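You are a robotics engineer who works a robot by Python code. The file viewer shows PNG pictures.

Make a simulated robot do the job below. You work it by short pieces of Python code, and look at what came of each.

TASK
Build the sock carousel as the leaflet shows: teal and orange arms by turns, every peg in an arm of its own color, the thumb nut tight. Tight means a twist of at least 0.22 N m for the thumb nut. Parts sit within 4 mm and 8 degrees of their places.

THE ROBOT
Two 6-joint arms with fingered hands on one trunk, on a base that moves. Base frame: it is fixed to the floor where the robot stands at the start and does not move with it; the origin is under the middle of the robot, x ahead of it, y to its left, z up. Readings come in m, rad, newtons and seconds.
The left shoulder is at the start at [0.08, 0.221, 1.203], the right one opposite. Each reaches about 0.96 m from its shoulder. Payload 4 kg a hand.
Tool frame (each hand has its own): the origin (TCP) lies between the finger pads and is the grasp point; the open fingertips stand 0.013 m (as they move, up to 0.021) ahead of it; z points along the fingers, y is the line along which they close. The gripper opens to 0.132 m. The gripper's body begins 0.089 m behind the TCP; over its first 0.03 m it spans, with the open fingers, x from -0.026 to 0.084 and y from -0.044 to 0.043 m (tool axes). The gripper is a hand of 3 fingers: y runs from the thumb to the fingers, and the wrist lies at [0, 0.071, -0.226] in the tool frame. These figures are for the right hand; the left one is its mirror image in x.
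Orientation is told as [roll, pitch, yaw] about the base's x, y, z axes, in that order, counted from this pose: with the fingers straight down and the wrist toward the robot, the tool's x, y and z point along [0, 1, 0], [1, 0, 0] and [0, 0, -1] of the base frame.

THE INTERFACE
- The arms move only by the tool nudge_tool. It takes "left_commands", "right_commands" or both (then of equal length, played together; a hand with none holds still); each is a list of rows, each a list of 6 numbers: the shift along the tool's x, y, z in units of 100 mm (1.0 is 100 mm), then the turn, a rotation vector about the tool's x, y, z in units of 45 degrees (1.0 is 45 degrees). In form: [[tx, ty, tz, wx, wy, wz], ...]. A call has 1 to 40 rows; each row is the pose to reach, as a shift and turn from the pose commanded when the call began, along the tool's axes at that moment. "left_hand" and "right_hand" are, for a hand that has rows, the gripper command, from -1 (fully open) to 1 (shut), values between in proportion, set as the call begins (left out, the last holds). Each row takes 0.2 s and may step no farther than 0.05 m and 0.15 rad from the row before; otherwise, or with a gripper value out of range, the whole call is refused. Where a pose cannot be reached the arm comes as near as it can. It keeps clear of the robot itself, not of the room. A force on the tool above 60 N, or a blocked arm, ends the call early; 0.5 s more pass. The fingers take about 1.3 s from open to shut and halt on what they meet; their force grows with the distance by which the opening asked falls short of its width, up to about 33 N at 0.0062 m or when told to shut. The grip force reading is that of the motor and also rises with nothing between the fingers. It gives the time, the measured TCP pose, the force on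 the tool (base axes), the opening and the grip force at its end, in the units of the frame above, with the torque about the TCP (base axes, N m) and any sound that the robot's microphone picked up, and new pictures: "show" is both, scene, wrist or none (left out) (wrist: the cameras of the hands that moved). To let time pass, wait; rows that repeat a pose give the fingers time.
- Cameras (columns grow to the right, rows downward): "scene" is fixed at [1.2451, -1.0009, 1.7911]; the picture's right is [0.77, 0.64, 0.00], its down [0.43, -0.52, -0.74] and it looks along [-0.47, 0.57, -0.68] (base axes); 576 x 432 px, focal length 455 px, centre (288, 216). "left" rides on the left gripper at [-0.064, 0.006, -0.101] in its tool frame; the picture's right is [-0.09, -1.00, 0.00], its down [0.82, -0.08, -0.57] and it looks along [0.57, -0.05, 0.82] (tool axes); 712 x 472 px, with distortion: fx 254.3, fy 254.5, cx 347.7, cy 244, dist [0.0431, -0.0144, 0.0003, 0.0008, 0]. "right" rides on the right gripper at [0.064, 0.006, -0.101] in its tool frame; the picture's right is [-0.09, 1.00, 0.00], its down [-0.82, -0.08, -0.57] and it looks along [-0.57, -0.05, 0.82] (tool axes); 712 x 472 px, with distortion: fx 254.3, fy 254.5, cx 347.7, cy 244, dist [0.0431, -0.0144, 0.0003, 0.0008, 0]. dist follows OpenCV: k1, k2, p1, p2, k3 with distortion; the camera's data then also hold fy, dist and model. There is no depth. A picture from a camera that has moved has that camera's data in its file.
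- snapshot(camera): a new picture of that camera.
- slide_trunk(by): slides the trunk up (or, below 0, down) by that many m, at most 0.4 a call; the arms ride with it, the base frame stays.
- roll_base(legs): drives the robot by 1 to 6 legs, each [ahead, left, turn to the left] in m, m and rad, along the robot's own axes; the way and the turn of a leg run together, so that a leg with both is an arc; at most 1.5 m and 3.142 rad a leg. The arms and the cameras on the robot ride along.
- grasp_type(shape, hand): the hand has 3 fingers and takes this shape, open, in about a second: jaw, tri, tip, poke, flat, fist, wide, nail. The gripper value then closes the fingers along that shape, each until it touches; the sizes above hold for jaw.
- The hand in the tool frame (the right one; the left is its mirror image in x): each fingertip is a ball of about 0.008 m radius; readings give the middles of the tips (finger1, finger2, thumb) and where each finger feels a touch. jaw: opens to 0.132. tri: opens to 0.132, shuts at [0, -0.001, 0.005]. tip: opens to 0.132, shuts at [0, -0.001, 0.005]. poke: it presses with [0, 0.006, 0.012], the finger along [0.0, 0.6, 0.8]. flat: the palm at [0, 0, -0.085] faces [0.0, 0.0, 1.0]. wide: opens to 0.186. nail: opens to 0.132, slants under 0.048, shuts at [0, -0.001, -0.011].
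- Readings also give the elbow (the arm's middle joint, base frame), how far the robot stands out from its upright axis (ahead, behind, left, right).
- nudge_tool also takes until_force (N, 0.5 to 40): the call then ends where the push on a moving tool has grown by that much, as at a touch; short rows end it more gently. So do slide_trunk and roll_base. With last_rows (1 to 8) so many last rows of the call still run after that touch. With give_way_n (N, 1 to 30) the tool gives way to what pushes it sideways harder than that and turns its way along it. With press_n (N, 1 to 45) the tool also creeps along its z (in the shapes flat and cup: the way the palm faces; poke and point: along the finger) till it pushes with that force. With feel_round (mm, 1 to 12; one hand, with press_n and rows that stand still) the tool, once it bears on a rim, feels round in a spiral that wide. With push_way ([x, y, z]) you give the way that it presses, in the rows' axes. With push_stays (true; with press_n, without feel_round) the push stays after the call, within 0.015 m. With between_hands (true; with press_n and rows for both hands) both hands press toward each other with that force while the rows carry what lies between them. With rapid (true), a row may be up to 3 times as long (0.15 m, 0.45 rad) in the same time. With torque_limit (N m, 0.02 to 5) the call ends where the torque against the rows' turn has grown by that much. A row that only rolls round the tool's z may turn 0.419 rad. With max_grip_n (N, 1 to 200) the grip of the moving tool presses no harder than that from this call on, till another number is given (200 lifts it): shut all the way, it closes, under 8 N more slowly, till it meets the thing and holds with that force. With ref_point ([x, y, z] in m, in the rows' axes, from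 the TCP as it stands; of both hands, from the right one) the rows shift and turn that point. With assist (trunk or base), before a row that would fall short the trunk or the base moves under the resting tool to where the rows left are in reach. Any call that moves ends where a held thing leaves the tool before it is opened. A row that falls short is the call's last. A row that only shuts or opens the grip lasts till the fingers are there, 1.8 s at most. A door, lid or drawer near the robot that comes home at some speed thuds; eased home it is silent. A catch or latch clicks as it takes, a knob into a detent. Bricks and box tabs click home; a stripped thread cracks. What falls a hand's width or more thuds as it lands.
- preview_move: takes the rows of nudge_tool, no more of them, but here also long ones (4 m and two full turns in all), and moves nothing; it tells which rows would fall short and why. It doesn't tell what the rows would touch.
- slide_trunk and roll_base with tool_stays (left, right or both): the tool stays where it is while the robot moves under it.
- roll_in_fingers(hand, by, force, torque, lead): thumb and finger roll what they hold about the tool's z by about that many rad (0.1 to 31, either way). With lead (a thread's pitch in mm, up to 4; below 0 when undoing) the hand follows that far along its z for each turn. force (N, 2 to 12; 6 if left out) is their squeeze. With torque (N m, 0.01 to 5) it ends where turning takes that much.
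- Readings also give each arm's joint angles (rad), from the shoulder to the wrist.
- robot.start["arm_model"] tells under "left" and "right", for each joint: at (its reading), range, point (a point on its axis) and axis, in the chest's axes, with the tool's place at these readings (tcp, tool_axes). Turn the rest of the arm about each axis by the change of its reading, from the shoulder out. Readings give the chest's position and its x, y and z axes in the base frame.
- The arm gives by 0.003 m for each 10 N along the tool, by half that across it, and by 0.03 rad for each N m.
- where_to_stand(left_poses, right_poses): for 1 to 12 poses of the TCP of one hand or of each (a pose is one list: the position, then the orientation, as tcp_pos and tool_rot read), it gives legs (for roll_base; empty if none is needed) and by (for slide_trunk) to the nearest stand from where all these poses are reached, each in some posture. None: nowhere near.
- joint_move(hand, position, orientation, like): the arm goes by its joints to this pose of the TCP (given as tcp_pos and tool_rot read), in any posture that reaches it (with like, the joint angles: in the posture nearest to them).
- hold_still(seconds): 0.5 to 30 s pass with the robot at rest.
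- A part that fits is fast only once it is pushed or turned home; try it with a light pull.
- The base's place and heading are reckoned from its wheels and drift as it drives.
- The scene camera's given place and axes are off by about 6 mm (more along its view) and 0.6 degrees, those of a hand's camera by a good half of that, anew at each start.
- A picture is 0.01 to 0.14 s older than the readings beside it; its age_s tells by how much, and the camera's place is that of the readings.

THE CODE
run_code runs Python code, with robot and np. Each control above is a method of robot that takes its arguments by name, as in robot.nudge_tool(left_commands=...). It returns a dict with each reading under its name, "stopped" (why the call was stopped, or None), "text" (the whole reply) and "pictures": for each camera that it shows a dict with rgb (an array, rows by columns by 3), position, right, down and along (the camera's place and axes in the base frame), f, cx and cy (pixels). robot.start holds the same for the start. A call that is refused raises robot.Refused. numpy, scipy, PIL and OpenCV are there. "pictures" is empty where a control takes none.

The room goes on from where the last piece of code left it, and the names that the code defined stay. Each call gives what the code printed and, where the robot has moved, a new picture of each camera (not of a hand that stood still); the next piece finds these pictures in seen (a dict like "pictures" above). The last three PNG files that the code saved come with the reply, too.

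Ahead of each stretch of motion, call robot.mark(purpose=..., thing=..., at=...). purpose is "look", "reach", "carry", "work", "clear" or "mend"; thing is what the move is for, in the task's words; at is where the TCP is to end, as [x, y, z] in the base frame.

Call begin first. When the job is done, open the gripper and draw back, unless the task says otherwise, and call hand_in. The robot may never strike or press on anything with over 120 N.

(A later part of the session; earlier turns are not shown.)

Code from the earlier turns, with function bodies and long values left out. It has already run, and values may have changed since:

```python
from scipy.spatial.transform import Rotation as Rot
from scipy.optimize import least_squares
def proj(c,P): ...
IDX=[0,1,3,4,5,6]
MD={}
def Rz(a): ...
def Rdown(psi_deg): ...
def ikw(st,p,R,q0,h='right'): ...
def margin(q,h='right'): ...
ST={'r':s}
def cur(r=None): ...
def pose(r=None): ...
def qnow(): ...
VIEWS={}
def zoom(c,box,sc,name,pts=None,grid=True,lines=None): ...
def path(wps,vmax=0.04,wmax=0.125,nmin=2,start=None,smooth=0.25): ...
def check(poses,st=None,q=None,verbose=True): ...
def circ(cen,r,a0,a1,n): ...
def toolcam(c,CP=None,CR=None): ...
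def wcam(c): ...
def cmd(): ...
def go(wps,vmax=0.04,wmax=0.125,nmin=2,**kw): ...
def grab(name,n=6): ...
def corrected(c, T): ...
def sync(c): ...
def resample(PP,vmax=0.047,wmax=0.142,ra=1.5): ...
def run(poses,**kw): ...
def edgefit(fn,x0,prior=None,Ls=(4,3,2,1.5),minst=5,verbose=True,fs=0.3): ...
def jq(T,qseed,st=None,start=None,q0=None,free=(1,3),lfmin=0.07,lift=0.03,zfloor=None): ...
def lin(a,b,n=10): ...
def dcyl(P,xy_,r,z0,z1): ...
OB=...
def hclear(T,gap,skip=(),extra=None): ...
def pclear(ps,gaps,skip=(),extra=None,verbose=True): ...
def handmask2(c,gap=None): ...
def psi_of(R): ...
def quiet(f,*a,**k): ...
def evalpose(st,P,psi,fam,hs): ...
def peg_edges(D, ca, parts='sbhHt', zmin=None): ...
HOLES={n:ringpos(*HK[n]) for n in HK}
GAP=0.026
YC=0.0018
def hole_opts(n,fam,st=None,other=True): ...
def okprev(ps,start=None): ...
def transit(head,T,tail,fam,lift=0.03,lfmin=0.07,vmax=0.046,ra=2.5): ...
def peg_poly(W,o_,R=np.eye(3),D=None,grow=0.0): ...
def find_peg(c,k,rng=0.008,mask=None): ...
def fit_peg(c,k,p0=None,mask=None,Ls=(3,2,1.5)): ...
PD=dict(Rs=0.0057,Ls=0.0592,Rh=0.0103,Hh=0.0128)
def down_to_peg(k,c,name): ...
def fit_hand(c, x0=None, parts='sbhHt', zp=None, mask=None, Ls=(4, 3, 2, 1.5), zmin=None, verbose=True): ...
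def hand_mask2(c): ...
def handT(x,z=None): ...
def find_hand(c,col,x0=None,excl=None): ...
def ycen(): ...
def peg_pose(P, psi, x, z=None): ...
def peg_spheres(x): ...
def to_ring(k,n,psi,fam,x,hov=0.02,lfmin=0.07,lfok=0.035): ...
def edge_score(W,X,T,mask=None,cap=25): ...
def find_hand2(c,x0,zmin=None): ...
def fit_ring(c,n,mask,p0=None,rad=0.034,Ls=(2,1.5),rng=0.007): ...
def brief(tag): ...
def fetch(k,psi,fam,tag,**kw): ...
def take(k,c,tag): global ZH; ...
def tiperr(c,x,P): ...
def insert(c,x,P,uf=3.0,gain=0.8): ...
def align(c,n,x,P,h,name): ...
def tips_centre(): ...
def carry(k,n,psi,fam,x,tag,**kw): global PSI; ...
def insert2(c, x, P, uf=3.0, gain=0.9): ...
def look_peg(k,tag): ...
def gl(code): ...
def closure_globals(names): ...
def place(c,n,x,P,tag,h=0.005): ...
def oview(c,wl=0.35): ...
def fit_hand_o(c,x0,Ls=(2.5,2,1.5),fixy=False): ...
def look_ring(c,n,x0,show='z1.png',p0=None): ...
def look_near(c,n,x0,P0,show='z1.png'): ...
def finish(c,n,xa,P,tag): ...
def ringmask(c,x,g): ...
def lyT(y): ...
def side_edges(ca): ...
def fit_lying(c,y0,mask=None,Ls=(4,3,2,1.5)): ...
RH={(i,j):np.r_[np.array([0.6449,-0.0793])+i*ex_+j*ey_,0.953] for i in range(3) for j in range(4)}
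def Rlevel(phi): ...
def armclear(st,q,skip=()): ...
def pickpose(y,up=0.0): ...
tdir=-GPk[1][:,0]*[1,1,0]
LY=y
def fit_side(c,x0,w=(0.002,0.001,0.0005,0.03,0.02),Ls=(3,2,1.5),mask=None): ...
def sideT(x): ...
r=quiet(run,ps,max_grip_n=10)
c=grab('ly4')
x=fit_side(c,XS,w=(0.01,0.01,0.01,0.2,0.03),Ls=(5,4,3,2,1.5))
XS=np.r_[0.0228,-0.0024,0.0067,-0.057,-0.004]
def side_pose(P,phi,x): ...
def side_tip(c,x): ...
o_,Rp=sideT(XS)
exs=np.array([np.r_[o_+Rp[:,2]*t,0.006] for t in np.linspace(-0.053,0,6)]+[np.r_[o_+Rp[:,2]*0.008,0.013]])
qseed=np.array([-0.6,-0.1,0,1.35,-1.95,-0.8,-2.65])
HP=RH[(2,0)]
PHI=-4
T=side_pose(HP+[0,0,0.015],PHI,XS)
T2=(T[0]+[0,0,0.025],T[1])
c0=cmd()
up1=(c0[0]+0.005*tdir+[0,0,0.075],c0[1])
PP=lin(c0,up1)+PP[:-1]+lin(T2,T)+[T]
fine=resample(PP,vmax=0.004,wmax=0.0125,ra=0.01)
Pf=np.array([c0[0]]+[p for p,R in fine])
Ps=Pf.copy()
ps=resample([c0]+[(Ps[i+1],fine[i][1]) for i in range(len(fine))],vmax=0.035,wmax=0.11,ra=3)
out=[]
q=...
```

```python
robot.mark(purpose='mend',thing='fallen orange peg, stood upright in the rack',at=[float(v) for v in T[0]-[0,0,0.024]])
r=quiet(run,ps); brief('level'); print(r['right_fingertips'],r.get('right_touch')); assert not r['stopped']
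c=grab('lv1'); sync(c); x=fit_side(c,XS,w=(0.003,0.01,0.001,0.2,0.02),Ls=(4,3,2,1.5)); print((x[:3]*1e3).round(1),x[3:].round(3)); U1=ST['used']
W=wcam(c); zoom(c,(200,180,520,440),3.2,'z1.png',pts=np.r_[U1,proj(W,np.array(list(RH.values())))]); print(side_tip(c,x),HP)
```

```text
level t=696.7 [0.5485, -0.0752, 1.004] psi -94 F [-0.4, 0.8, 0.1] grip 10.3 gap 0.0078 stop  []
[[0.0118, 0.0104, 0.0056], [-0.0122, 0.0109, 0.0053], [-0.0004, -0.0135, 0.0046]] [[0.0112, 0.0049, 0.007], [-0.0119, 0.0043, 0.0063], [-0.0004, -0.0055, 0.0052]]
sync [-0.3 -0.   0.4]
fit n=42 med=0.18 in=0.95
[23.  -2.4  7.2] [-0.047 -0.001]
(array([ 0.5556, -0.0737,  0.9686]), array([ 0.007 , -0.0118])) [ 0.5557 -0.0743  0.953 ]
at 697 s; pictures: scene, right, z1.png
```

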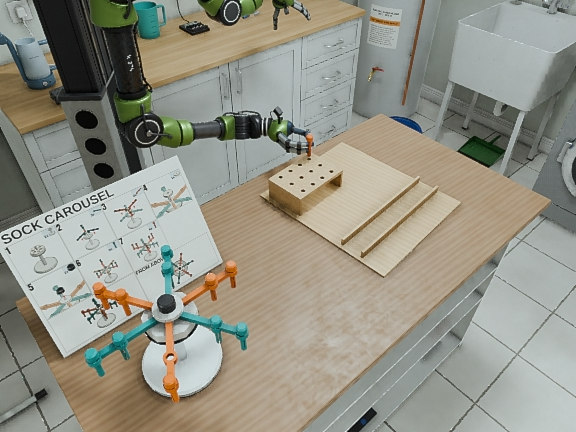

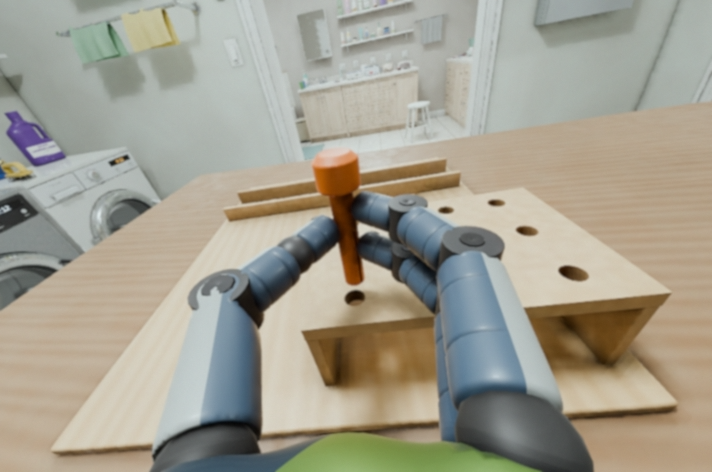

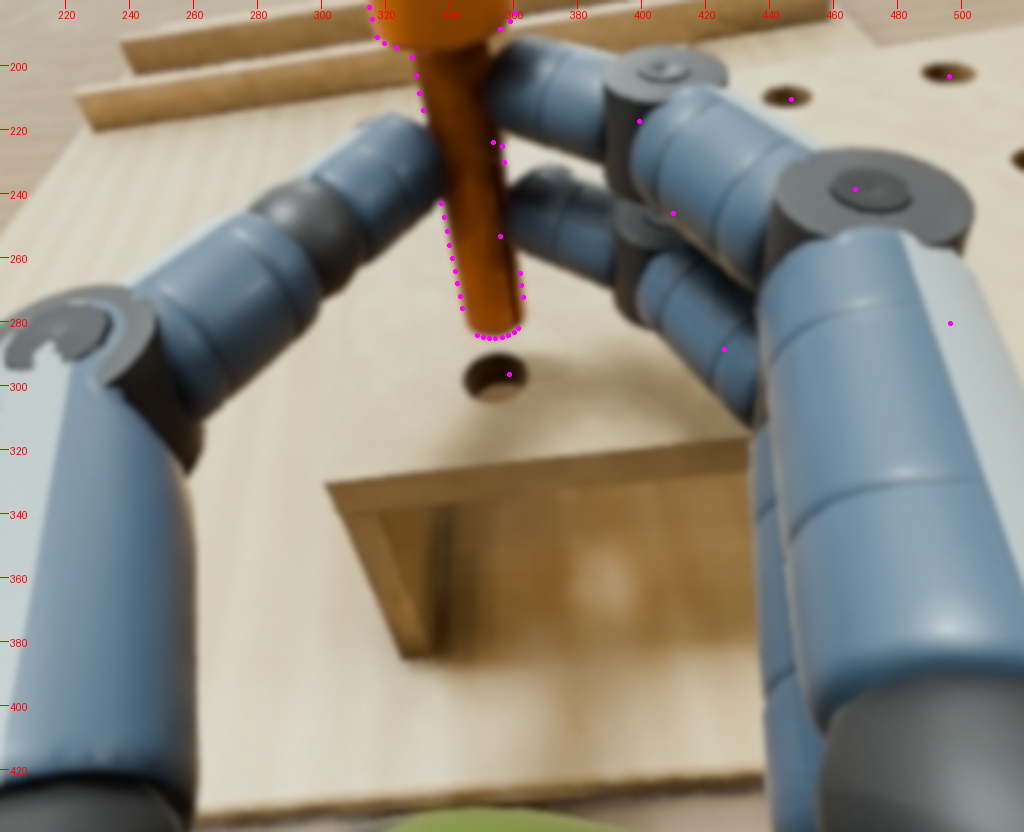

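```python
def rack_holes(g): # x,y,z,yaw,px,py,r
    Rr=Rz(g[3]); return {(i,j):np.array(g[:3])+Rr@[-i*g[4],-j*g[5],0] for i in range(3) for j in range(4)}
g0=np.r_[0.6449,-0.0793,0.953,np.radians(-3.1),0.0446,0.0418,0.00655]
def vis(W,X,mask):
    d=X-W['position']; ang=np.arccos(np.clip(d@W['along']/np.linalg.norm(d,axis=1),-1,1)); uv=proj(W,X)
    ok=(ang<1.0)&(uv[:,0]>6)&(uv[:,0]<705)&(uv[:,1]>6)&(uv[:,1]<430); ok[ok]&=~mask[uv[ok,1].astype(int),uv[ok,0].astype(int)]; return ok
def hole_centres(cc,g,extra=None):
    W=wcam(cc); mk=hand_mask2(cc) if extra is None else hand_mask2(cc)|extra; out={}
    for key,Hc in rack_holes(g).items():
        X,T=circ([0,0,0],1.0,0,345,24)
        if not vis(W,Hc+X*0.009,mk).all(): continue
        best=max((edge_score(W,X*g[6]+Hc+[dx,dy,0],T),dx,dy) for dx in np.arange(-0.006,0.0061,0.001) for dy in np.arange(-0.006,0.0061,0.001))
        y=edgefit(lambda y:[(W,X*y[2]+Hc+[y[0],y[1],0],T,None)],np.r_[best[1:],g[6]],Ls=(2.5,2,1.5),verbose=False)
        if len(ST['used'])>=18 and abs(y[2]-g[6])<0.0008: out[key]=(proj(W,(Hc+[y[0],y[1],0])[None])[0],y[2])
    return out
OBS={}
for nm in ('p7h','p7c','p8h','p8c','p9h','p9c','pbh','pbc','pch','pcc','ly1','ly2','ly4','p3h','p2h','p1h','p4c','lv1'):
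    if nm in VIEWS:
        cc=VIEWS[nm]; ex_m=None
        if nm=='lv1':
            ex_m=np.zeros((472,712),bool); ex_m[140:287,305:366]=True
        o=hole_centres(cc,g0,ex_m)
        if o: OBS[nm]=o; print(nm,{k:round(v[1]*2e3,1) for k,v in o.items()})
def camd(cc,d):
    c2=dict(cc); c2['tcp']=(cc['tcp'][0]+d[:3],Rot.from_rotvec(d[3:]).as_matrix()@cc['tcp'][1]); return wcam(c2)
names=list(OBS)
def res(v):
    H_=rack_holes(v[:6]); out=[]
    for i,nm in enumerate(names):
        d=v[6+6*i:12+6*i]; W=camd(VIEWS[nm],d)
        out+=[((proj(W,H_[k][None])[0]-uv)/0.3) for k,(uv,_) in OBS[nm].items()]+[d/np.r_[[0.0012]*3,[0.005]*3]]
    return np.concatenate(out)
sol=least_squares(res,np.r_[g0[:6],np.zeros(6*len(names))],x_scale=1e-3,loss='soft_l1'); v=sol.x; cov=np.linalg.inv(sol.jac.T@sol.jac)
print('rack',v[:6].round(5),'+-',np.sqrt(np.diag(cov))[:6].round(5),'cost',sol.cost,len(sol.fun))
i=names.index('lv1'); d=v[6+6*i:12+6*i]; print('lv1 corr',d.round(4))
Rc_=Rot.from_rotvec(d[3:]).as_matrix()@c['tcp'][1]; Ht=Rc_.T@(rack_holes(v[:6])[(2,0)]-c['tcp'][0]-d[:3]); print('hole in tool',(Ht*1e3).round(1),'in the hand\'s own frame',(c['tcp'][0]+c['tcp'][1]@Ht).round(4))
print('tip-hole',((side_tip(c,x)[0]-(c['tcp'][0]+c['tcp'][1]@Ht))*1e3).round(1))
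```

```text
p7h {(0, 0): np.float64(13.2), (1, 0): np.float64(13.3)}
p7c {(0, 0): np.float64(13.5), (1, 0): np.float64(13.5)}
p8h {(0, 0): np.float64(13.3)}
p8c {(0, 0): np.float64(13.5)}
p9h {(0, 0): np.float64(13.5), (1, 0): np.float64(13.4)}
p9c {(0, 0): np.float64(13.5), (1, 0): np.float64(13.5)}
pbh {(0, 0): np.float64(13.3), (0, 1): np.float64(13.4), (1, 0): np.float64(13.3), (2, 0): np.float64(13.3)}
pbc {(0, 0): np.float64(13.4), (1, 0): np.float64(13.3)}
p3h {(0, 1): np.float64(13.2), (1, 0): np.float64(13.0), (1, 1): np.float64(12.9), (1, 2): np.float64(13.0), (1, 3): np.float64(13.8), (2, 0): np.float64(12.9), (2, 1): np.float64(12.9), (2, 2): np.float64(13.0), (2, 3): np.float64(12.9)}
p2h {(0, 0): np.float64(12.9), (0, 1): np.float64(13.0), (0, 2): np.float64(13.0), (0, 3): np.float64(13.0), (1, 0): np.float64(12.9), (1, 1): np.float64(12.8), (1, 2): np.float64(12.9), (1, 3): np.float64(12.9), (2, 0): np.float64(12.8), (2, 1): np.float64(12.8), (2, 2): np.float64(12.9), (2, 3): np.float64(12.8)}
p1h {(0, 0): np.float64(13.2), (0, 1): np.float64(12.9), (0, 3): np.float64(13.2), (1, 2): np.float64(12.9), (1, 3): np.float64(13.0), (2, 2): np.float64(13.1), (2, 3): np.float64(12.9)}
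p4c {(0, 0): np.float64(13.1), (0, 1): np.float64(13.2), (1, 0): np.float64(12.9), (1, 1): np.float64(12.8), (2, 0): np.float64(12.7), (2, 1): np.float64(12.8), (2, 2): np.float64(12.9)}
lv1 {(0, 3): np.float64(13.1), (1, 3): np.float64(13.4), (2, 3): np.float64(13.6)}
rack [ 0.6458 -0.0791  0.9539 -0.0568  0.045   0.0419] +- [0.0005 0.0005 0.0006 0.0019 0.0002 0.0001] cost 14.132141647408288 186
lv1 corr [ 0.0009 -0.0011 -0.0002 -0.      0.0044  0.0001]
hole in tool [-50.7   0.4   7. ] in the hand's own frame [ 0.5553 -0.0729  0.9541]
tip-hole [ 0.3 -0.8 14.5]
at 697 s; pictures: none, as the robot has not moved
```

```python
def hole_uv(cc,Hc,mask=None,r=0.0066):
    W=wcam(cc); X,T=circ([0,0,0],1.0,0,345,24)
    best=max((edge_score(W,X*r+Hc+[dx,dy,0],T,mask),dx,dy) for dx in np.arange(-0.005,0.0051,0.0007) for dy in np.arange(-0.005,0.0051,0.0007))
    y=edgefit(lambda y:[(W,X*r+Hc+[y[0],y[1],0],T,mask)],np.array(best[1:]),Ls=(2,1.5),verbose=False); return proj(W,(Hc+[y[0],y[1],0])[None])[0],ST['used']
H_=rack_holes(v[:6]); pts_=[]
for key in ((2,0),(0,2),(0,3),(1,3),(2,3)):
    uv,u_=hole_uv(c,H_[key]); OBS['lv1'][key]=(uv,0); pts_.append(u_); print(key,uv.round(1))
zoom(c,(320,180,600,320),3.6,'z1.png',pts=np.concatenate(pts_))
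res2=lambda v:np.r_[res(v),(v[4]-0.045)/5e-5,(v[5]-0.042)/5e-5]
sol=least_squares(res2,v,x_scale=1e-3,loss='soft_l1'); v=sol.x; print('rack',v[:6].round(5),'cost',sol.cost)
d=v[6+6*i:12+6*i]; print('lv1 corr',d.round(4)); W=camd(c,d); print({k:(proj(W,rack_holes(v[:6])[k][None])[0]-uv).round(1) for k,(uv,_) in OBS['lv1'].items()})
Rc_=Rot.from_rotvec(d[3:]).as_matrix()@c['tcp'][1]; Ht=Rc_.T@(rack_holes(v[:6])[(2,0)]-c['tcp'][0]-d[:3]); HPw=c['tcp'][0]+c['tcp'][1]@Ht
for xx in (x,np.r_[0.0237,-0.0024,0.0063,-0.047,-0.001]): print('tip-hole',((side_tip(c,xx)[0]-HPw)*1e3).round(1))
print(HPw); XS=x
```

```text
(2, 0) [354.3 297.2]
(0, 2) [445.4 209.8]
(0, 3) [495.8 202.4]
(1, 3) [526.3 230.4]
(2, 3) [572.7 272.7]
rack [ 0.6457 -0.079   0.9538 -0.0572  0.045   0.042 ] cost 15.981582344125993
lv1 corr [ 0.0013 -0.0025 -0.0006  0.0056  0.0014  0.0024]
{(0, 3): array([-0.1,  0.1]), (1, 3): array([-0. ,  0.1]), (2, 3): array([0.1, 0. ]), (2, 0): array([ 0.1, -0.1]), (0, 2): array([-0., -0.])}
tip-hole [ 1.  -2.1 14.3]
tip-hole [ 0.1 -2.1 15. ]
[ 0.5546 -0.0716  0.9543]
at 697 s; pictures: z1.png
```

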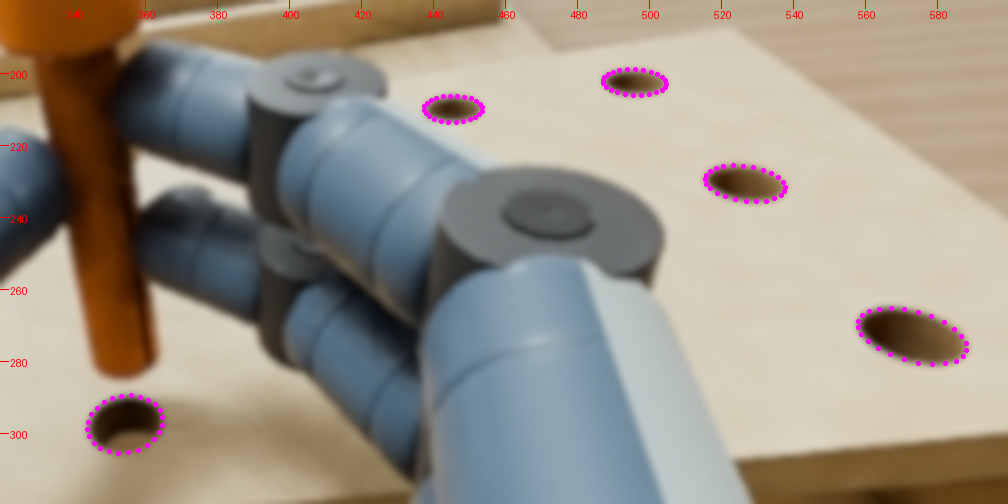

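```python
XS=np.r_[0.0233,-0.0024,0.0068,-0.048,-0.001]; RG=v[:6].copy()
def rack_look(c,x0,d0):
    x=fit_side(c,x0,w=(0.001,0.01,0.0004,0.2,0.01),Ls=(2,1.5)); U1=ST['used']; o_,Rp=sideT(x)
    pm=peg_poly(toolcam(c),o_,Rp,grow=0.0012)|hand_mask2(c); H_=rack_holes(RG); obs={}; pts_=[U1]
    cc=dict(c); cc['tcp']=(c['tcp'][0]+d0[:3],Rot.from_rotvec(d0[3:]).as_matrix()@c['tcp'][1])
    for key in ((2,0),(0,2),(0,3),(1,3),(2,3)):
        try: uv,u_=hole_uv(cc,H_[key],pm)
        except Exception: continue
        if len(u_)>=9: obs[key]=uv; pts_.append(u_)
    f=lambda d:np.concatenate([(proj(camd(c,d),H_[k][None])[0]-uv)/0.25 for k,uv in obs.items()]+[(d-d0)/np.r_[[0.001]*3,[0.004]*3]])
    sol=least_squares(f,d0,x_scale=1e-3,loss='soft_l1'); d=sol.x; print(list(obs),'cost %.1f'%sol.cost,d.round(4))
    Rc_=Rot.from_rotvec(d[3:]).as_matrix()@c['tcp'][1]; Hw=c['tcp'][0]+c['tcp'][1]@(Rc_.T@(H_[(2,0)]-c['tcp'][0]-d[:3]))
    tp,ln=side_tip(c,x); print('peg',(x[:3]*1e3).round(1),x[3:].round(3),'lean',ln.round(3),'tip-hole',((tp-Hw)*1e3).round(1))
    zoom(c,(300,230,410,330),9,'z1.png',pts=np.concatenate(pts_)); return x,Hw,d
Tn=corrected(c,side_pose(HPw+[0,0,0.0035],PHI,XS)); quiet(go,[Tn],vmax=0.006,wmax=0.03); brief('near')
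c=grab('lv2'); XS,HPw,d=rack_look(c,XS,d)
```

```text
near t=697.8 [0.5473, -0.0729, 0.9925] psi -94 F [0.4, 0.1, -0.6] grip 10.3 gap 0.0078 stop  []
fit n=43 med=0.21 in=0.95
[(2, 0), (0, 2), (0, 3), (1, 3), (2, 3)] cost 0.6 [ 0.0013 -0.0025 -0.0007  0.0092  0.0003  0.0027]
peg [22.8 -2.5  7.6] [-0.047 -0.008] lean [-0.005 -0.001] tip-hole [1.2 0.2 2.9]
at 698 s; pictures: scene, right, z1.png
```

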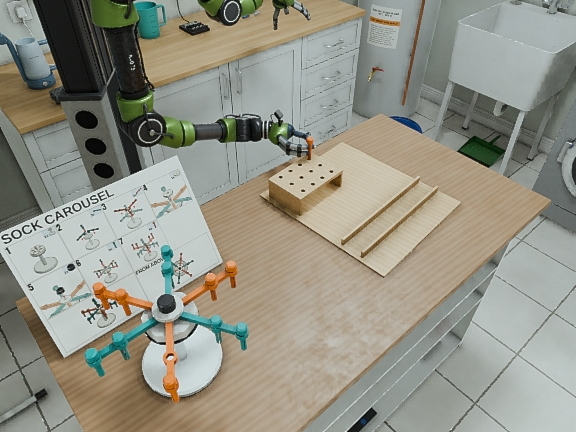

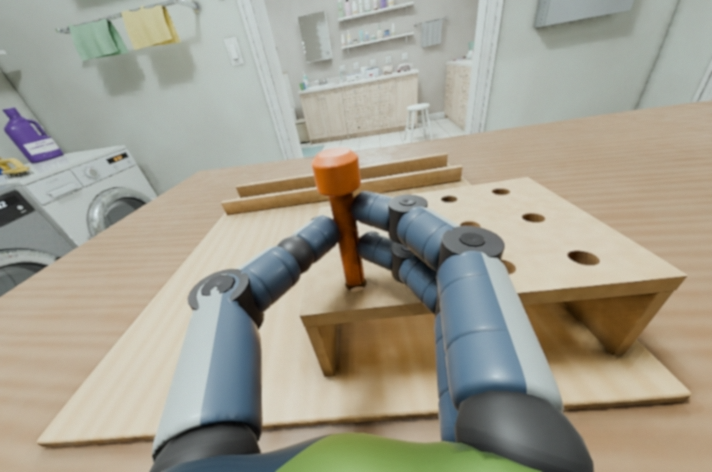

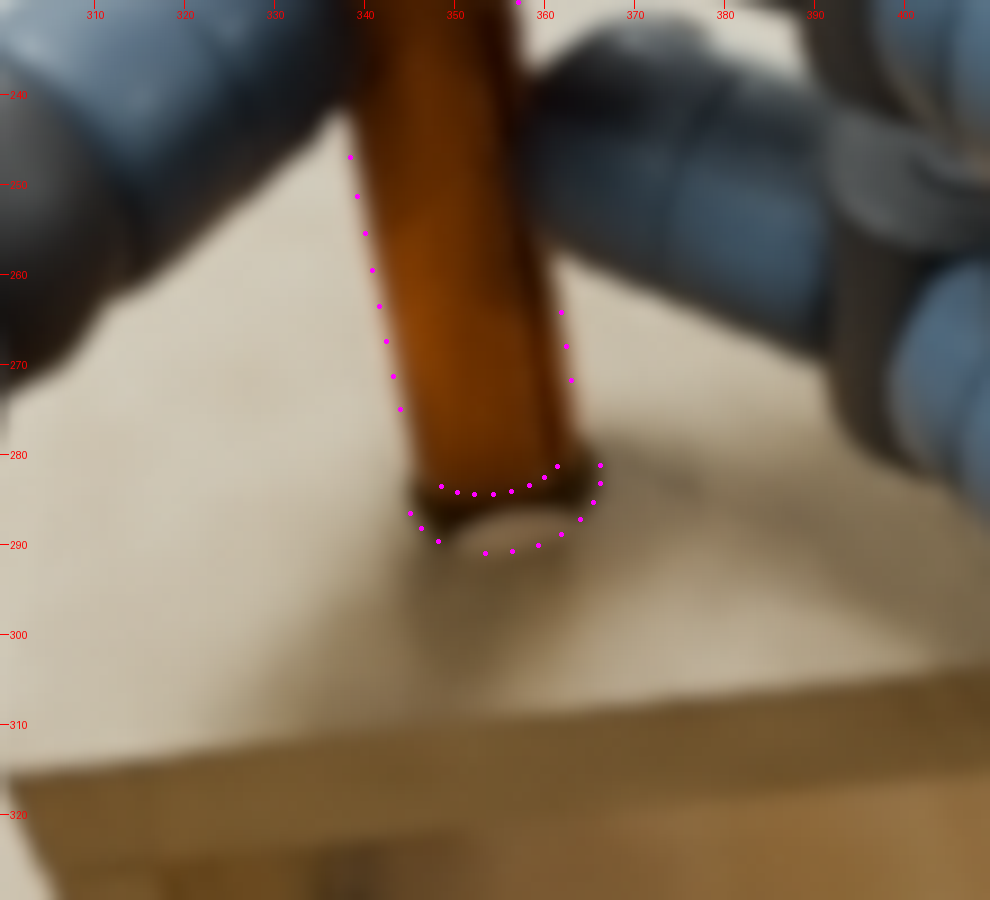

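```python
c0=cmd(); dxy=np.array([-0.0006,-0.0002,0])
ps=[(c0[0]+dxy+[0,0,-z_],c0[1]) for z_ in (0.0012,0.003,0.005,0.007,0.009,0.011,0.0125,0.0138)]
r=quiet(run,ps,until_force=2.0); brief('in'); print(r['stopped'],r.get('right_touch'),(pose()[0]-c0[0])*1e3)
c=grab('lv3'); zoom(c,(290,200,430,330),7,'z1.png')
```

```text
in t=699.9 [0.5479, -0.0734, 0.9785] psi -94 F [0.5, -0.2, -0.5] grip 10.1 gap 0.0077 stop  []
None [[0.0105, 0.0047, 0.0066], [-0.0125, 0.006, 0.0063], [0.0003, -0.0058, 0.0049]] [  0.1817  -0.9899 -15.1364]
at 700 s; pictures: scene, right, z1.png
```

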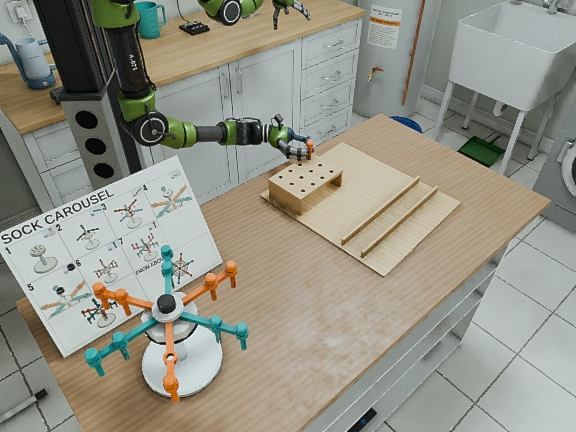

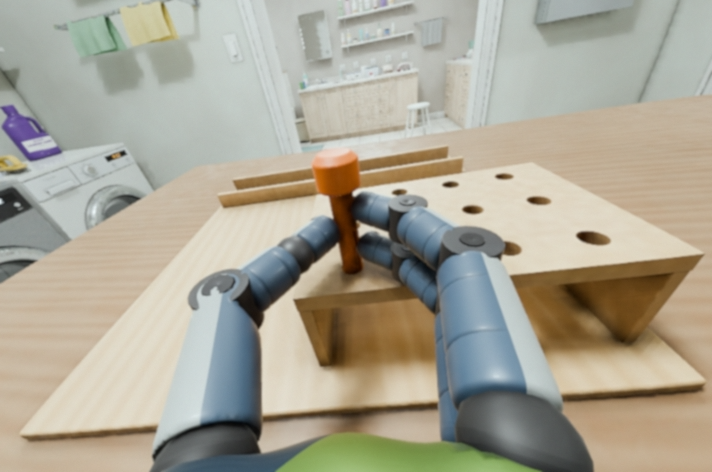

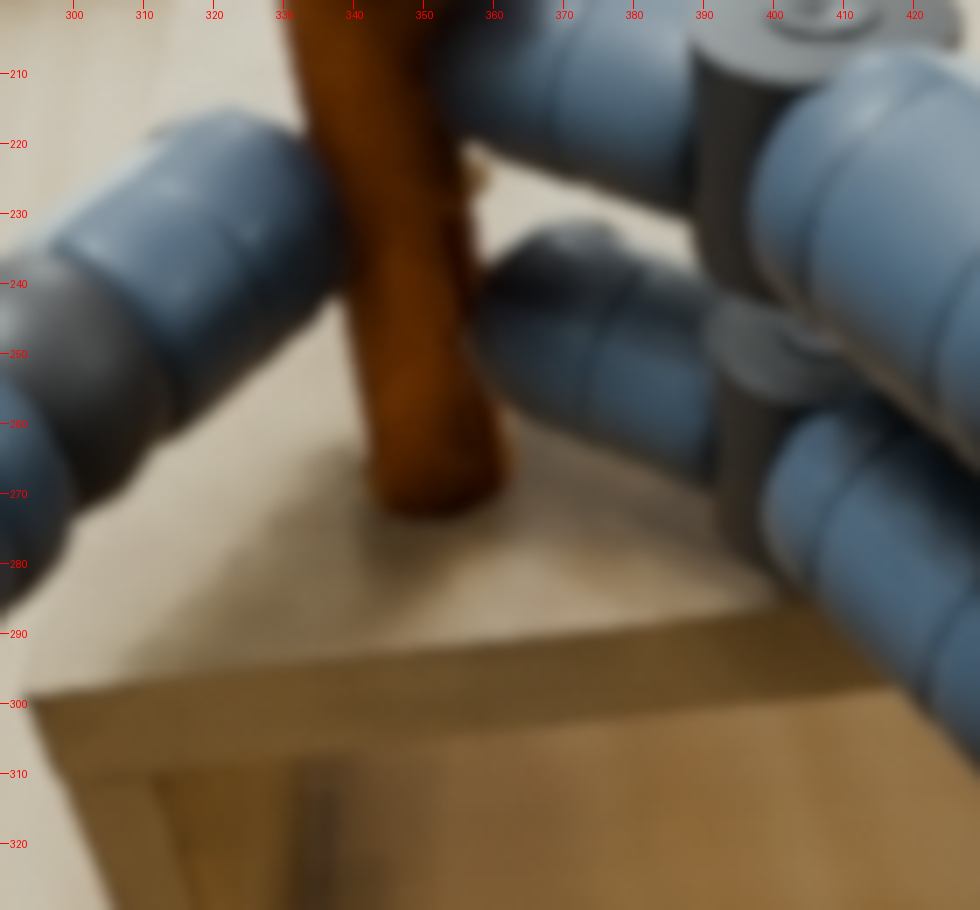

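```python
r=quiet(run,[cmd()]*2,gap=0.032); brief('open'); print(r.get('right_touch'))
c=grab('lv4'); zoom(c,(290,170,430,330),6,'z1.png')
```

```text
open t=701.3 [0.5478, -0.0733, 0.9786] psi -94 F [0.4, -0.7, 0.5] grip 0.1 gap 0.0315 stop  []
None
at 701 s; pictures: scene, right, z1.png
```

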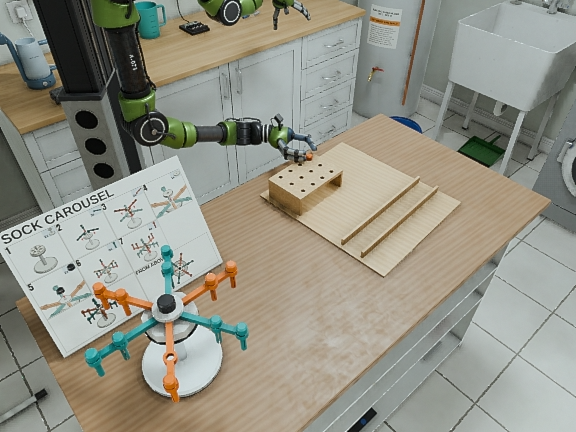

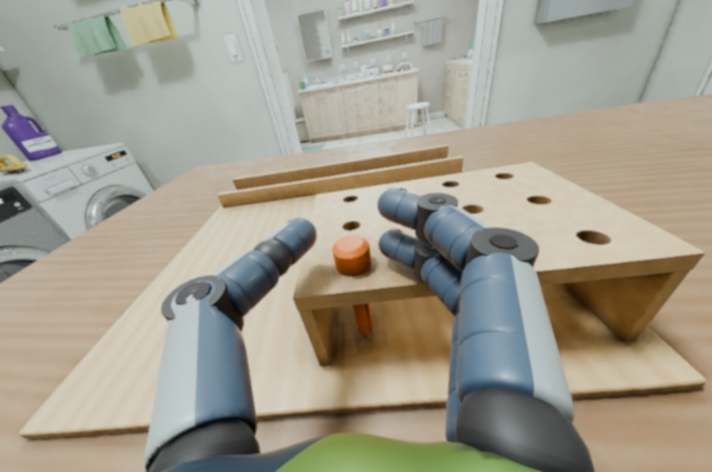

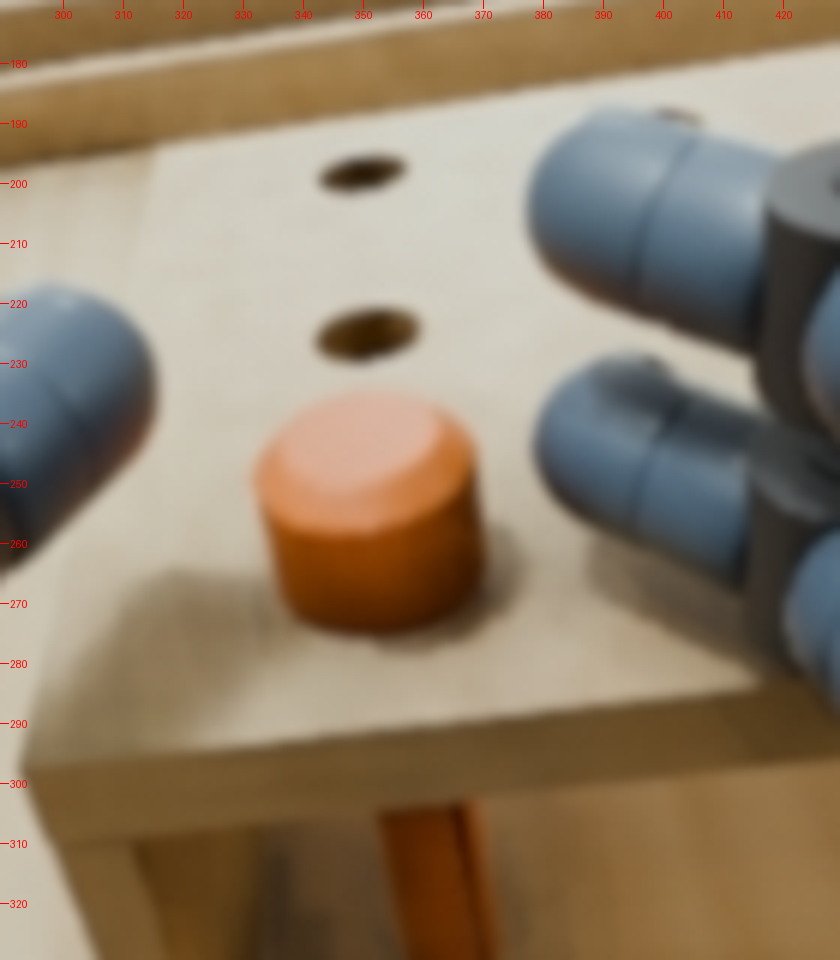

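```python
def head_edges(ca):
    X,T=peg_edges(PD,ca,'hH'); a0=np.degrees(np.arctan2(ca[1],ca[0])); X2,T2=circ([0,0,0],PD['Rh'],a0-40,a0+40,7); X3,T3=circ([0,0,PD['Hh']],PD['Rh'],a0-60,a0+60,9); return np.r_[X,X2,X3],np.r_[T,T2,T3]
H_=rack_holes(RG); obs={}
for key in ((0,0),(1,0),(0,2),(0,3),(1,3),(2,3)):
    cc=dict(c); cc['tcp']=(c['tcp'][0]+d[:3],Rot.from_rotvec(d[3:]).as_matrix()@c['tcp'][1]); obs[key]=hole_uv(cc,H_[key],hand_mask2(c))[0]
f=lambda e:np.concatenate([(proj(camd(c,e),H_[k][None])[0]-uv)/0.25 for k,uv in obs.items()]+[(e-d)/np.r_[[0.001]*3,[0.004]*3]])
e=least_squares(f,d,x_scale=1e-3,loss='soft_l1').x; W=camd(c,e); Hc=H_[(2,0)]; X,T=head_edges(W['position']-Hc)
y=edgefit(lambda y:[(W,X+Hc+y,T,None)],np.r_[0,0,0.001],Ls=(4,3,2,1.5),prior=lambda y:0.3*y/[0.0005,0.001,0.01]); print('head underside - hole',(y*1e3).round(1),Hc.round(4))
zoom(c,(310,220,400,345),7,'z1.png',pts=np.r_[ST['used'],proj(W,np.array([Hc+y-[0,0,PD['Ls']]]))])
st=cur(); sh=st[0]+st[1]@MD['right']['pt'][1]
for ps_ in range(130,185,10):
    f_=evalpose(st,Hc+[0,0,0.015],ps_,1,(0,0.10)); print(ps_,None if f_ is None else (round(f_[0],2),round(f_[1],3),f_[3][IDX].round(2)))
```

```text
fit n=31 med=0.10 in=0.94
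head underside - hole [ 0.8 -0.6  0.4] [ 0.5558 -0.0738  0.9538]
130 None
140 None
150 (np.float64(0.06), np.float64(0.141), array([-0.27,  0.26,  1.83, -0.76, -1.95, -1.94]))
160 (np.float64(0.15), np.float64(0.138), array([-0.26,  0.23,  1.87, -0.72, -1.86, -2.07]))
170 (np.float64(0.24), np.float64(0.136), array([-0.26,  0.2 ,  1.91, -0.65, -1.76, -2.2 ]))
180 (np.float64(0.33), np.float64(0.134), array([-0.24,  0.17,  1.95, -0.58, -1.68, -2.34]))
at 701 s; pictures: z1.png
```

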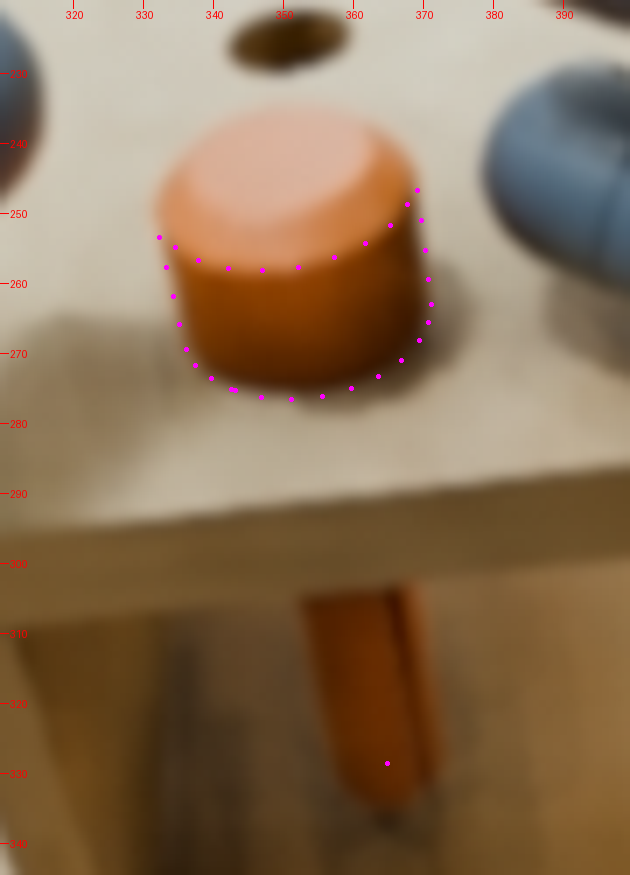

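```python
PH=np.r_[(Hc+y)[:2],0.954]; OB['o4']=lambda P:dcyl(P,PH,0.0103,0.95,0.971)
R=Rdown(175); G=PH+[0,0,0.0135]-R@[0,YC,0]; c0=cmd(); up1=(c0[0]+[-0.003,0,0.04],c0[1]); T2=(G+[0,0,0.055],R); T3=(G+[0,0,0.035],R)
q,e_=ikw(cur(),*up1,qnow()); PP,qs=jq(T2,np.array([-0.25,0.18,0,1.93,-0.6,-1.72,-2.27]),start=up1,q0=q,lift=0.015)
PP=lin(c0,up1)+PP[:-1]+lin(T2,T3)+[T3]
fine=resample(PP,vmax=0.004,wmax=0.0125,ra=0.01); Pf=np.array([c0[0]]+[p for p,R_ in fine]); Ps=Pf.copy()
for i in range(len(Pf)):
    w=min(4,i,len(Pf)-1-i); Ps[i]=Pf[i-w:i+w+1].mean(0)
ps=resample([c0]+[(Ps[i+1],fine[i][1]) for i in range(len(fine))],vmax=0.035,wmax=0.125,ra=2.5)
cl=pclear(ps,(0.026,0.032)); em,mm,lf,q=check(ps); print([T_[0].round(3).tolist() for T_ in ps[::3]]); q=qnow(); out=[]
for T_ in ps: q,e_=ikw(cur(),*T_,q); out.append(armclear(cur(),q))
print(min(out,key=lambda kv:kv[1])); assert okprev(ps) and min(v_ for _,v_ in cl[3:])>0.012 and min(v_ for _,v_ in cl)>0.002
robot.mark(purpose='reach',thing='orange peg',at=[float(v_) for v_ in G])
quiet(run,ps,gap=GAP); brief('hover')
def fit_head(c,P0):
    W=wcam(oview(c,0.0)); X,T=peg_edges(PD,W['position']-P0,'hHt'); a0=np.degrees(np.arctan2(*(W['position']-P0)[[1,0]])); X2,T2=circ([0,0,0],PD['Rh'],a0-40,a0+40,7); X=np.r_[X,X2]; T=np.r_[T,T2]; mk=handmask2(c,GAP)
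    best=max((edge_score(W,X+P0+[dx,dy,0],T,mk),dx,dy) for dx in np.arange(-0.007,0.0071,0.0007) for dy in np.arange(-0.007,0.0071,0.0007))
    y=edgefit(lambda y:[(W,X+P0+[y[0],y[1],0],T,mk)],np.array(best[1:]),Ls=(2,1.5)); return P0+[y[0],y[1],0]
c=grab('pdh'); sync(c); p=fit_head(c,PH); print(p.round(4),((p-PH)*1e3).round(1)); zoom(c,(270,120,430,270),6,'z1.png',pts=ST['used'])
```

```text
jq bump [ 0.05  0.04 -0.01 -0.02] lf 0.136 margin 0.26 qb [-0.24  0.14  1.84 -0.61 -1.61 -2.19]
0:o4 2 1:o4 17 2:o4 30 3:o4 33 4:o4 35 5:o4 38 6:o4 39 7:o4 40 8:o4 41 9:o4 41 10:o4 42 11:o4 42 12:o4 42 13:o4 41 14:o4 41 15:o4 40 16:o4 39 17:o4 38 18:o4 39 19:o4 28 20:o4 21
check n=21 err=0.0001 margin=0.28 leaflet=0.135 dq=0.09 qend=[-0.24  0.13  1.8  -0.61 -1.56 -2.16]
[[0.547, -0.073, 0.987], [0.563, -0.08, 1.025], [0.587, -0.091, 1.031], [0.6, -0.093, 1.035], [0.601, -0.088, 1.038], [0.589, -0.081, 1.033], [0.562, -0.075, 1.023]]
('rack', np.float64(0.041575844146975474))
hover t=705.9 [0.5592, -0.0736, 1.0024] psi 175 F [0.2, -0.3, 0.1] grip 0.0 gap 0.0251 stop  []
sync [ 0.3  0.8 -0.1]
fit n=35 med=0.25 in=0.74
[ 0.5554 -0.0726  0.954 ] [-1.2  1.9  0. ]
at 706 s; pictures: scene, right, z1.png
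```

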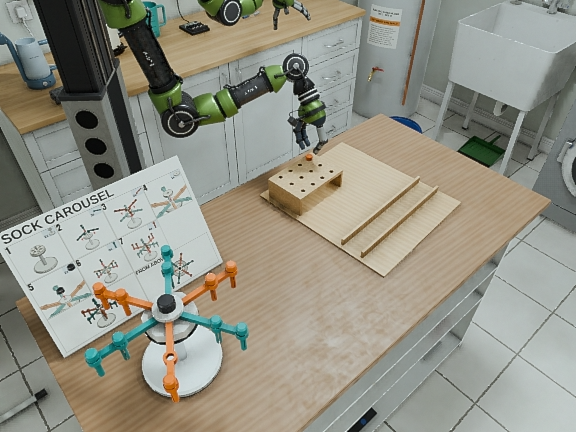

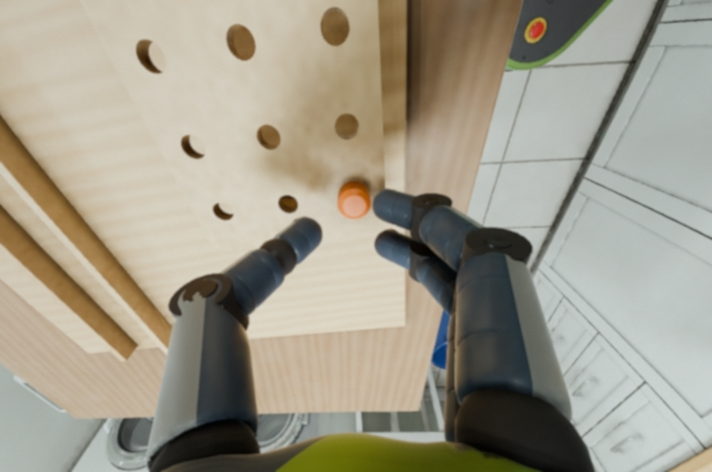

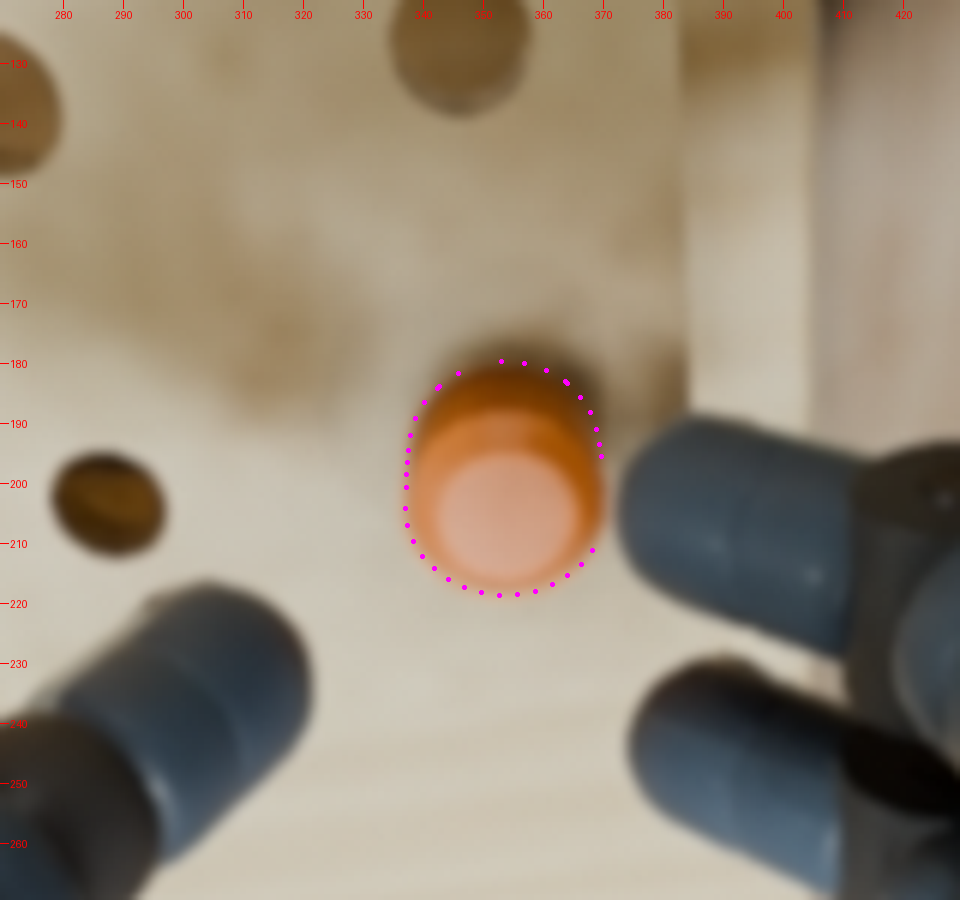

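```python
PH=p; R=Rdown(psi_of(cmd()[1])); G=PH+[0,0,0.0135]-R@ycen(); Tg=corrected(c,(G,R)); c0=cmd()
ps=path([(G+[0,0,0.019],Tg[1]),(G+[0,0,0.004],Tg[1])],vmax=0.006,start=c0)+[(G+[0,0,z_],Tg[1]) for z_ in (0.002,0.0005,-0.0008)]
r=quiet(run,ps,until_force=2.0); brief('down'); print(r.get('right_touch'))
c=grab('pdg'); p=fit_head(c,PH); e=p+[0,0,0.0135]-(c['tcp'][0]+c['tcp'][1]@ycen()); print('error in tool mm',(c['tcp'][1].T@e*1e3).round(1)); zoom(c,(280,150,420,280),7,'z2.png',pts=ST['used'])
assert np.linalg.norm(e[:2])<0.0025 and abs(e[2])<0.003
r=quiet(run,[cmd()]*3,hand=1,max_grip_n=7); brief('grip'); print(r['right_fingertips'],r.get('right_touch'),tips_centre())
c=grab('pdc'); ZH=c['avg'][0][2]-0.954; print(ZH); zoom(c,(280,150,420,280),7,'z1.png')
```

```text
down t=708.7 [0.5578, -0.0741, 0.9698] psi 175 F [0.0, 0.1, 0.2] grip 0.1 gap 0.0251 stop stopped in row 11 (right hand): the forc []
None
fit n=33 med=0.19 in=0.97
error in tool mm [-0.3 -0.3  2.3]
grip t=710.0 [0.5574, -0.0742, 0.9699] psi 175 F [-0.7, -0.6, 0.3] grip 7.2 gap 0.0127 stop  []
[[0.0127, 0.0133, 0.0047], [-0.0119, 0.0143, 0.0043], [0.0009, -0.0146, 0.005]] [[0.0069, 0.0089, 0.0044], [-0.0071, 0.0093, 0.0049], [-0.0005, -0.0079, 0.0045]] (array([-0.0001,  0.0023]), np.float64(0.01688314173195636))
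0.015510880106714309
at 710 s; pictures: scene, right, z2.png, z1.png
```

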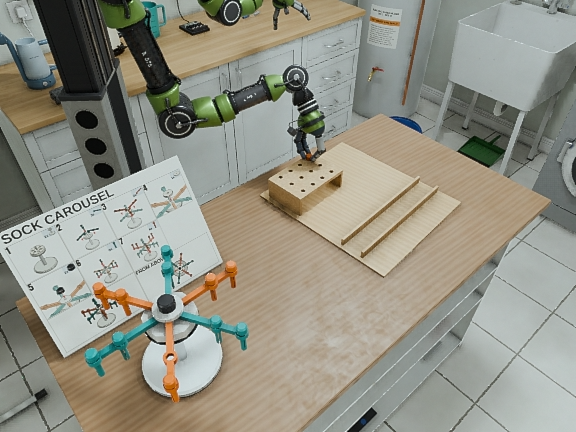

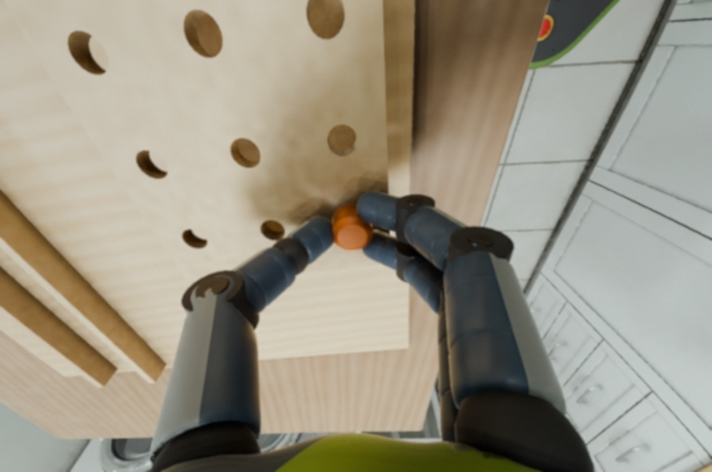

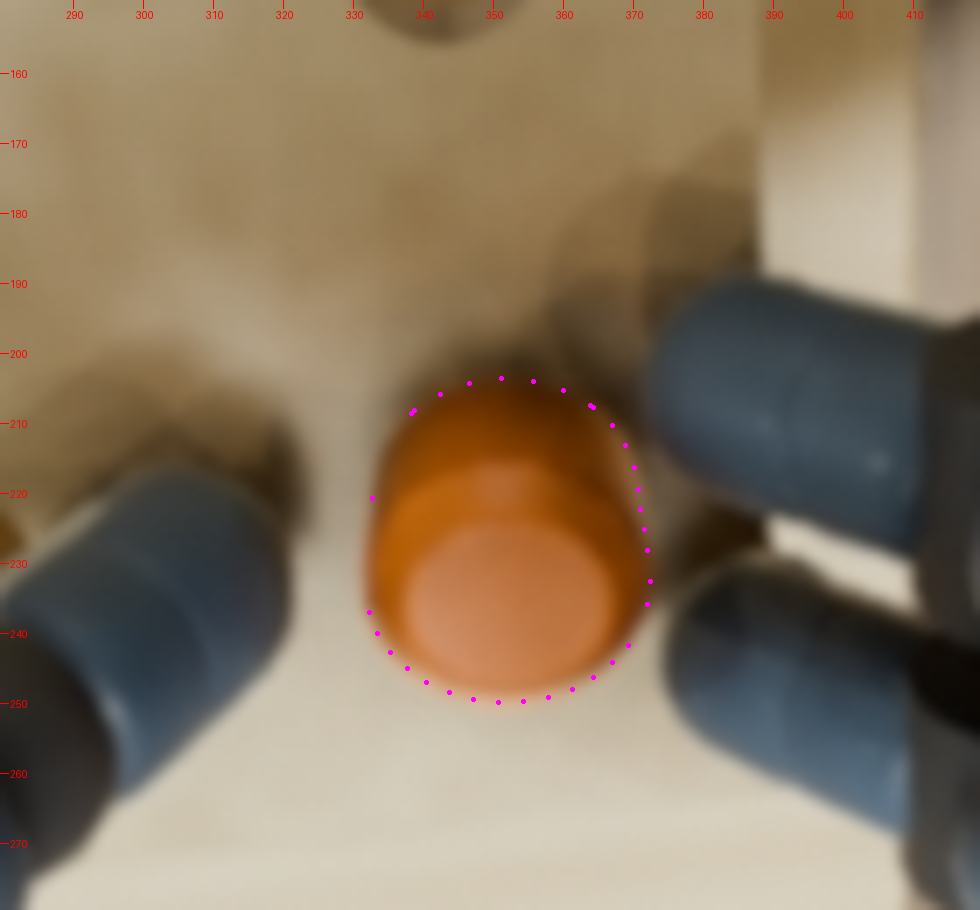

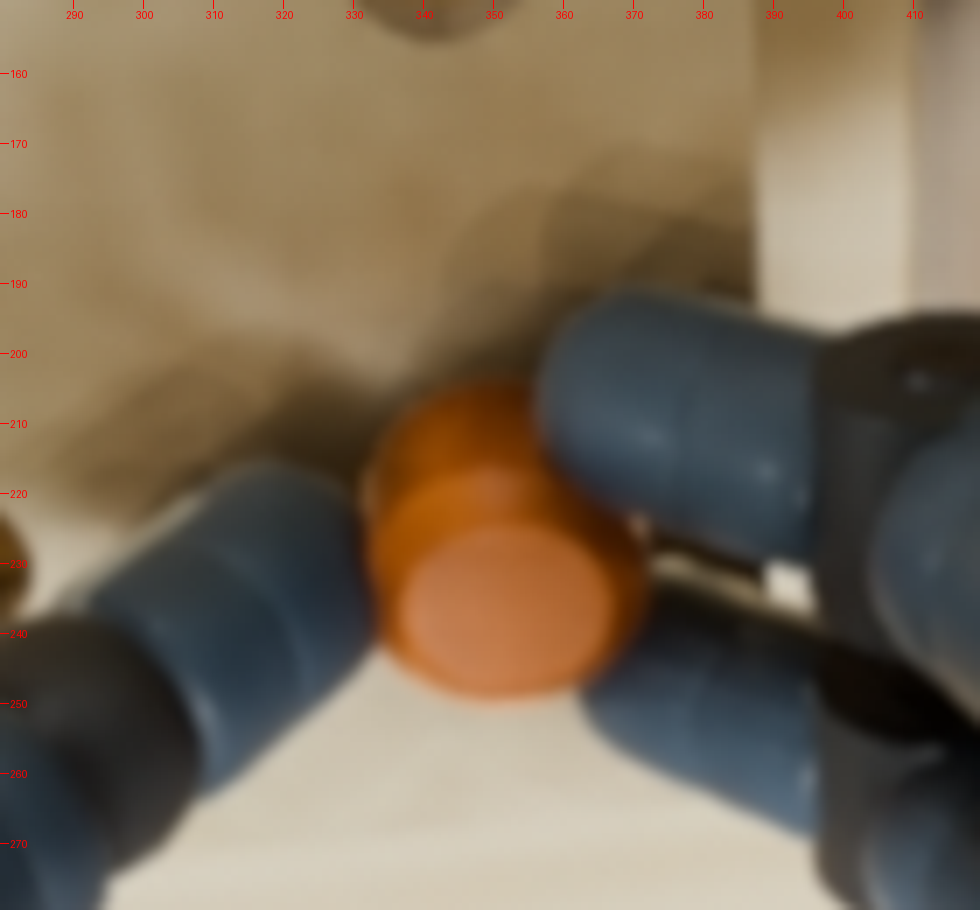

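```python
ZH=0.0148; OB.pop('o4',None); n='o323i'; PSI=78; x=np.r_[-0.0005,0.0013,0.015,0.003]; c0=cmd(); T=peg_pose(HOLES[n]+[0,0,0.014],PSI,x)
lift=[(c0[0]+[0,0,z_],c0[1]) for z_ in (0.003,0.010,0.021,0.034,0.047,0.060)]
ST['cmd']=lift[-1]
try: rest=transit([(c0[0]+[0,0,0.105],c0[1])],(T[0]+[0,0,0.04],T[1]),[T],1,lift=0.03,lfmin=0.09,vmax=0.04,ra=2)
finally: ST['cmd']=c0
ps=lift+rest; cl=pclear(ps,(0.013,),extra=peg_spheres(x)); em,mm,lf,q=check(ps); print([(T_[0]-c0[0]).round(3).tolist() for T_ in ps[5:11]])
assert min(v_ for _,v_ in cl[7:])>0.010 and lf>0.05 and len(ps)<=40 and okprev(ps)
robot.mark(purpose='carry',thing='orange peg into its ring',at=[float(v_) for v_ in T[0]-[0,0,0.014+PD['Ls']]])
r=quiet(run,ps,max_grip_n=10); brief('hover'); assert not r['stopped']
c=grab('pdp'); quiet(sync,c); tc,rr=tips_centre(); print(tc,rr); XH,PR=look_ring(c,n,np.r_[tc[0],x[1:]])
```

```text
0:rack -28 1:rack -29 2:rack -29 3:rack -23 4:rack -10 5:rack 3 6:rack 13 7:rack 41 8:rack 59 9:rack 71 10:rack 81 11:rack 97 12:rack 120 13:rack 145 14:rack 172 15:tray 188 16:tray 194 17:tray 201 18:table 212 19:table 216 20:table 220 21:po83o 210 22:po83o 187 23:po83o 167 24:pt23o 136 25:pt23o 99 26:pt23o 66 27:pt23o 40 28:pt23o 36 29:pt23i 44 30:pt23i 58 31:car 51 32:car 25 33:car 15
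check n=34 err=0.0001 margin=0.28 leaflet=0.086 dq=0.08 qend=[ 1.28  0.93  0.94 -0.65 -1.62 -2.  ]
[[0.0, 0.0, 0.06], [0.0, 0.0, 0.07], [0.003, -0.001, 0.098], [0.035, -0.011, 0.116], [0.069, -0.025, 0.128], [0.103, -0.042, 0.138]]
hover t=717.9 [0.8235, -0.8152, 1.1548] psi 78 F [0.1, 0.0, -1.0] grip 10.1 gap 0.0133 stop  []
[0.0004 0.0021] 0.016666437505981718
starts [array([-0.0012,  0.0012,  0.0038,  0.0076]), array([-0.0012,  0.0012,  0.0024,  0.015 ]), array([-0.0012,  0.0013,  0.0056,  0.0093])]
fit n=43 med=0.14 in=0.79
fit n=65 med=0.20 in=0.94
peg [-0.0012  0.0012  0.0028  0.0081] lean [  2. -14.] ring-map mm [-1.3  2.1] tip-ring mm [ 1.2 -1.2 12.6]
at 718 s; pictures: scene, right, z1.png
```

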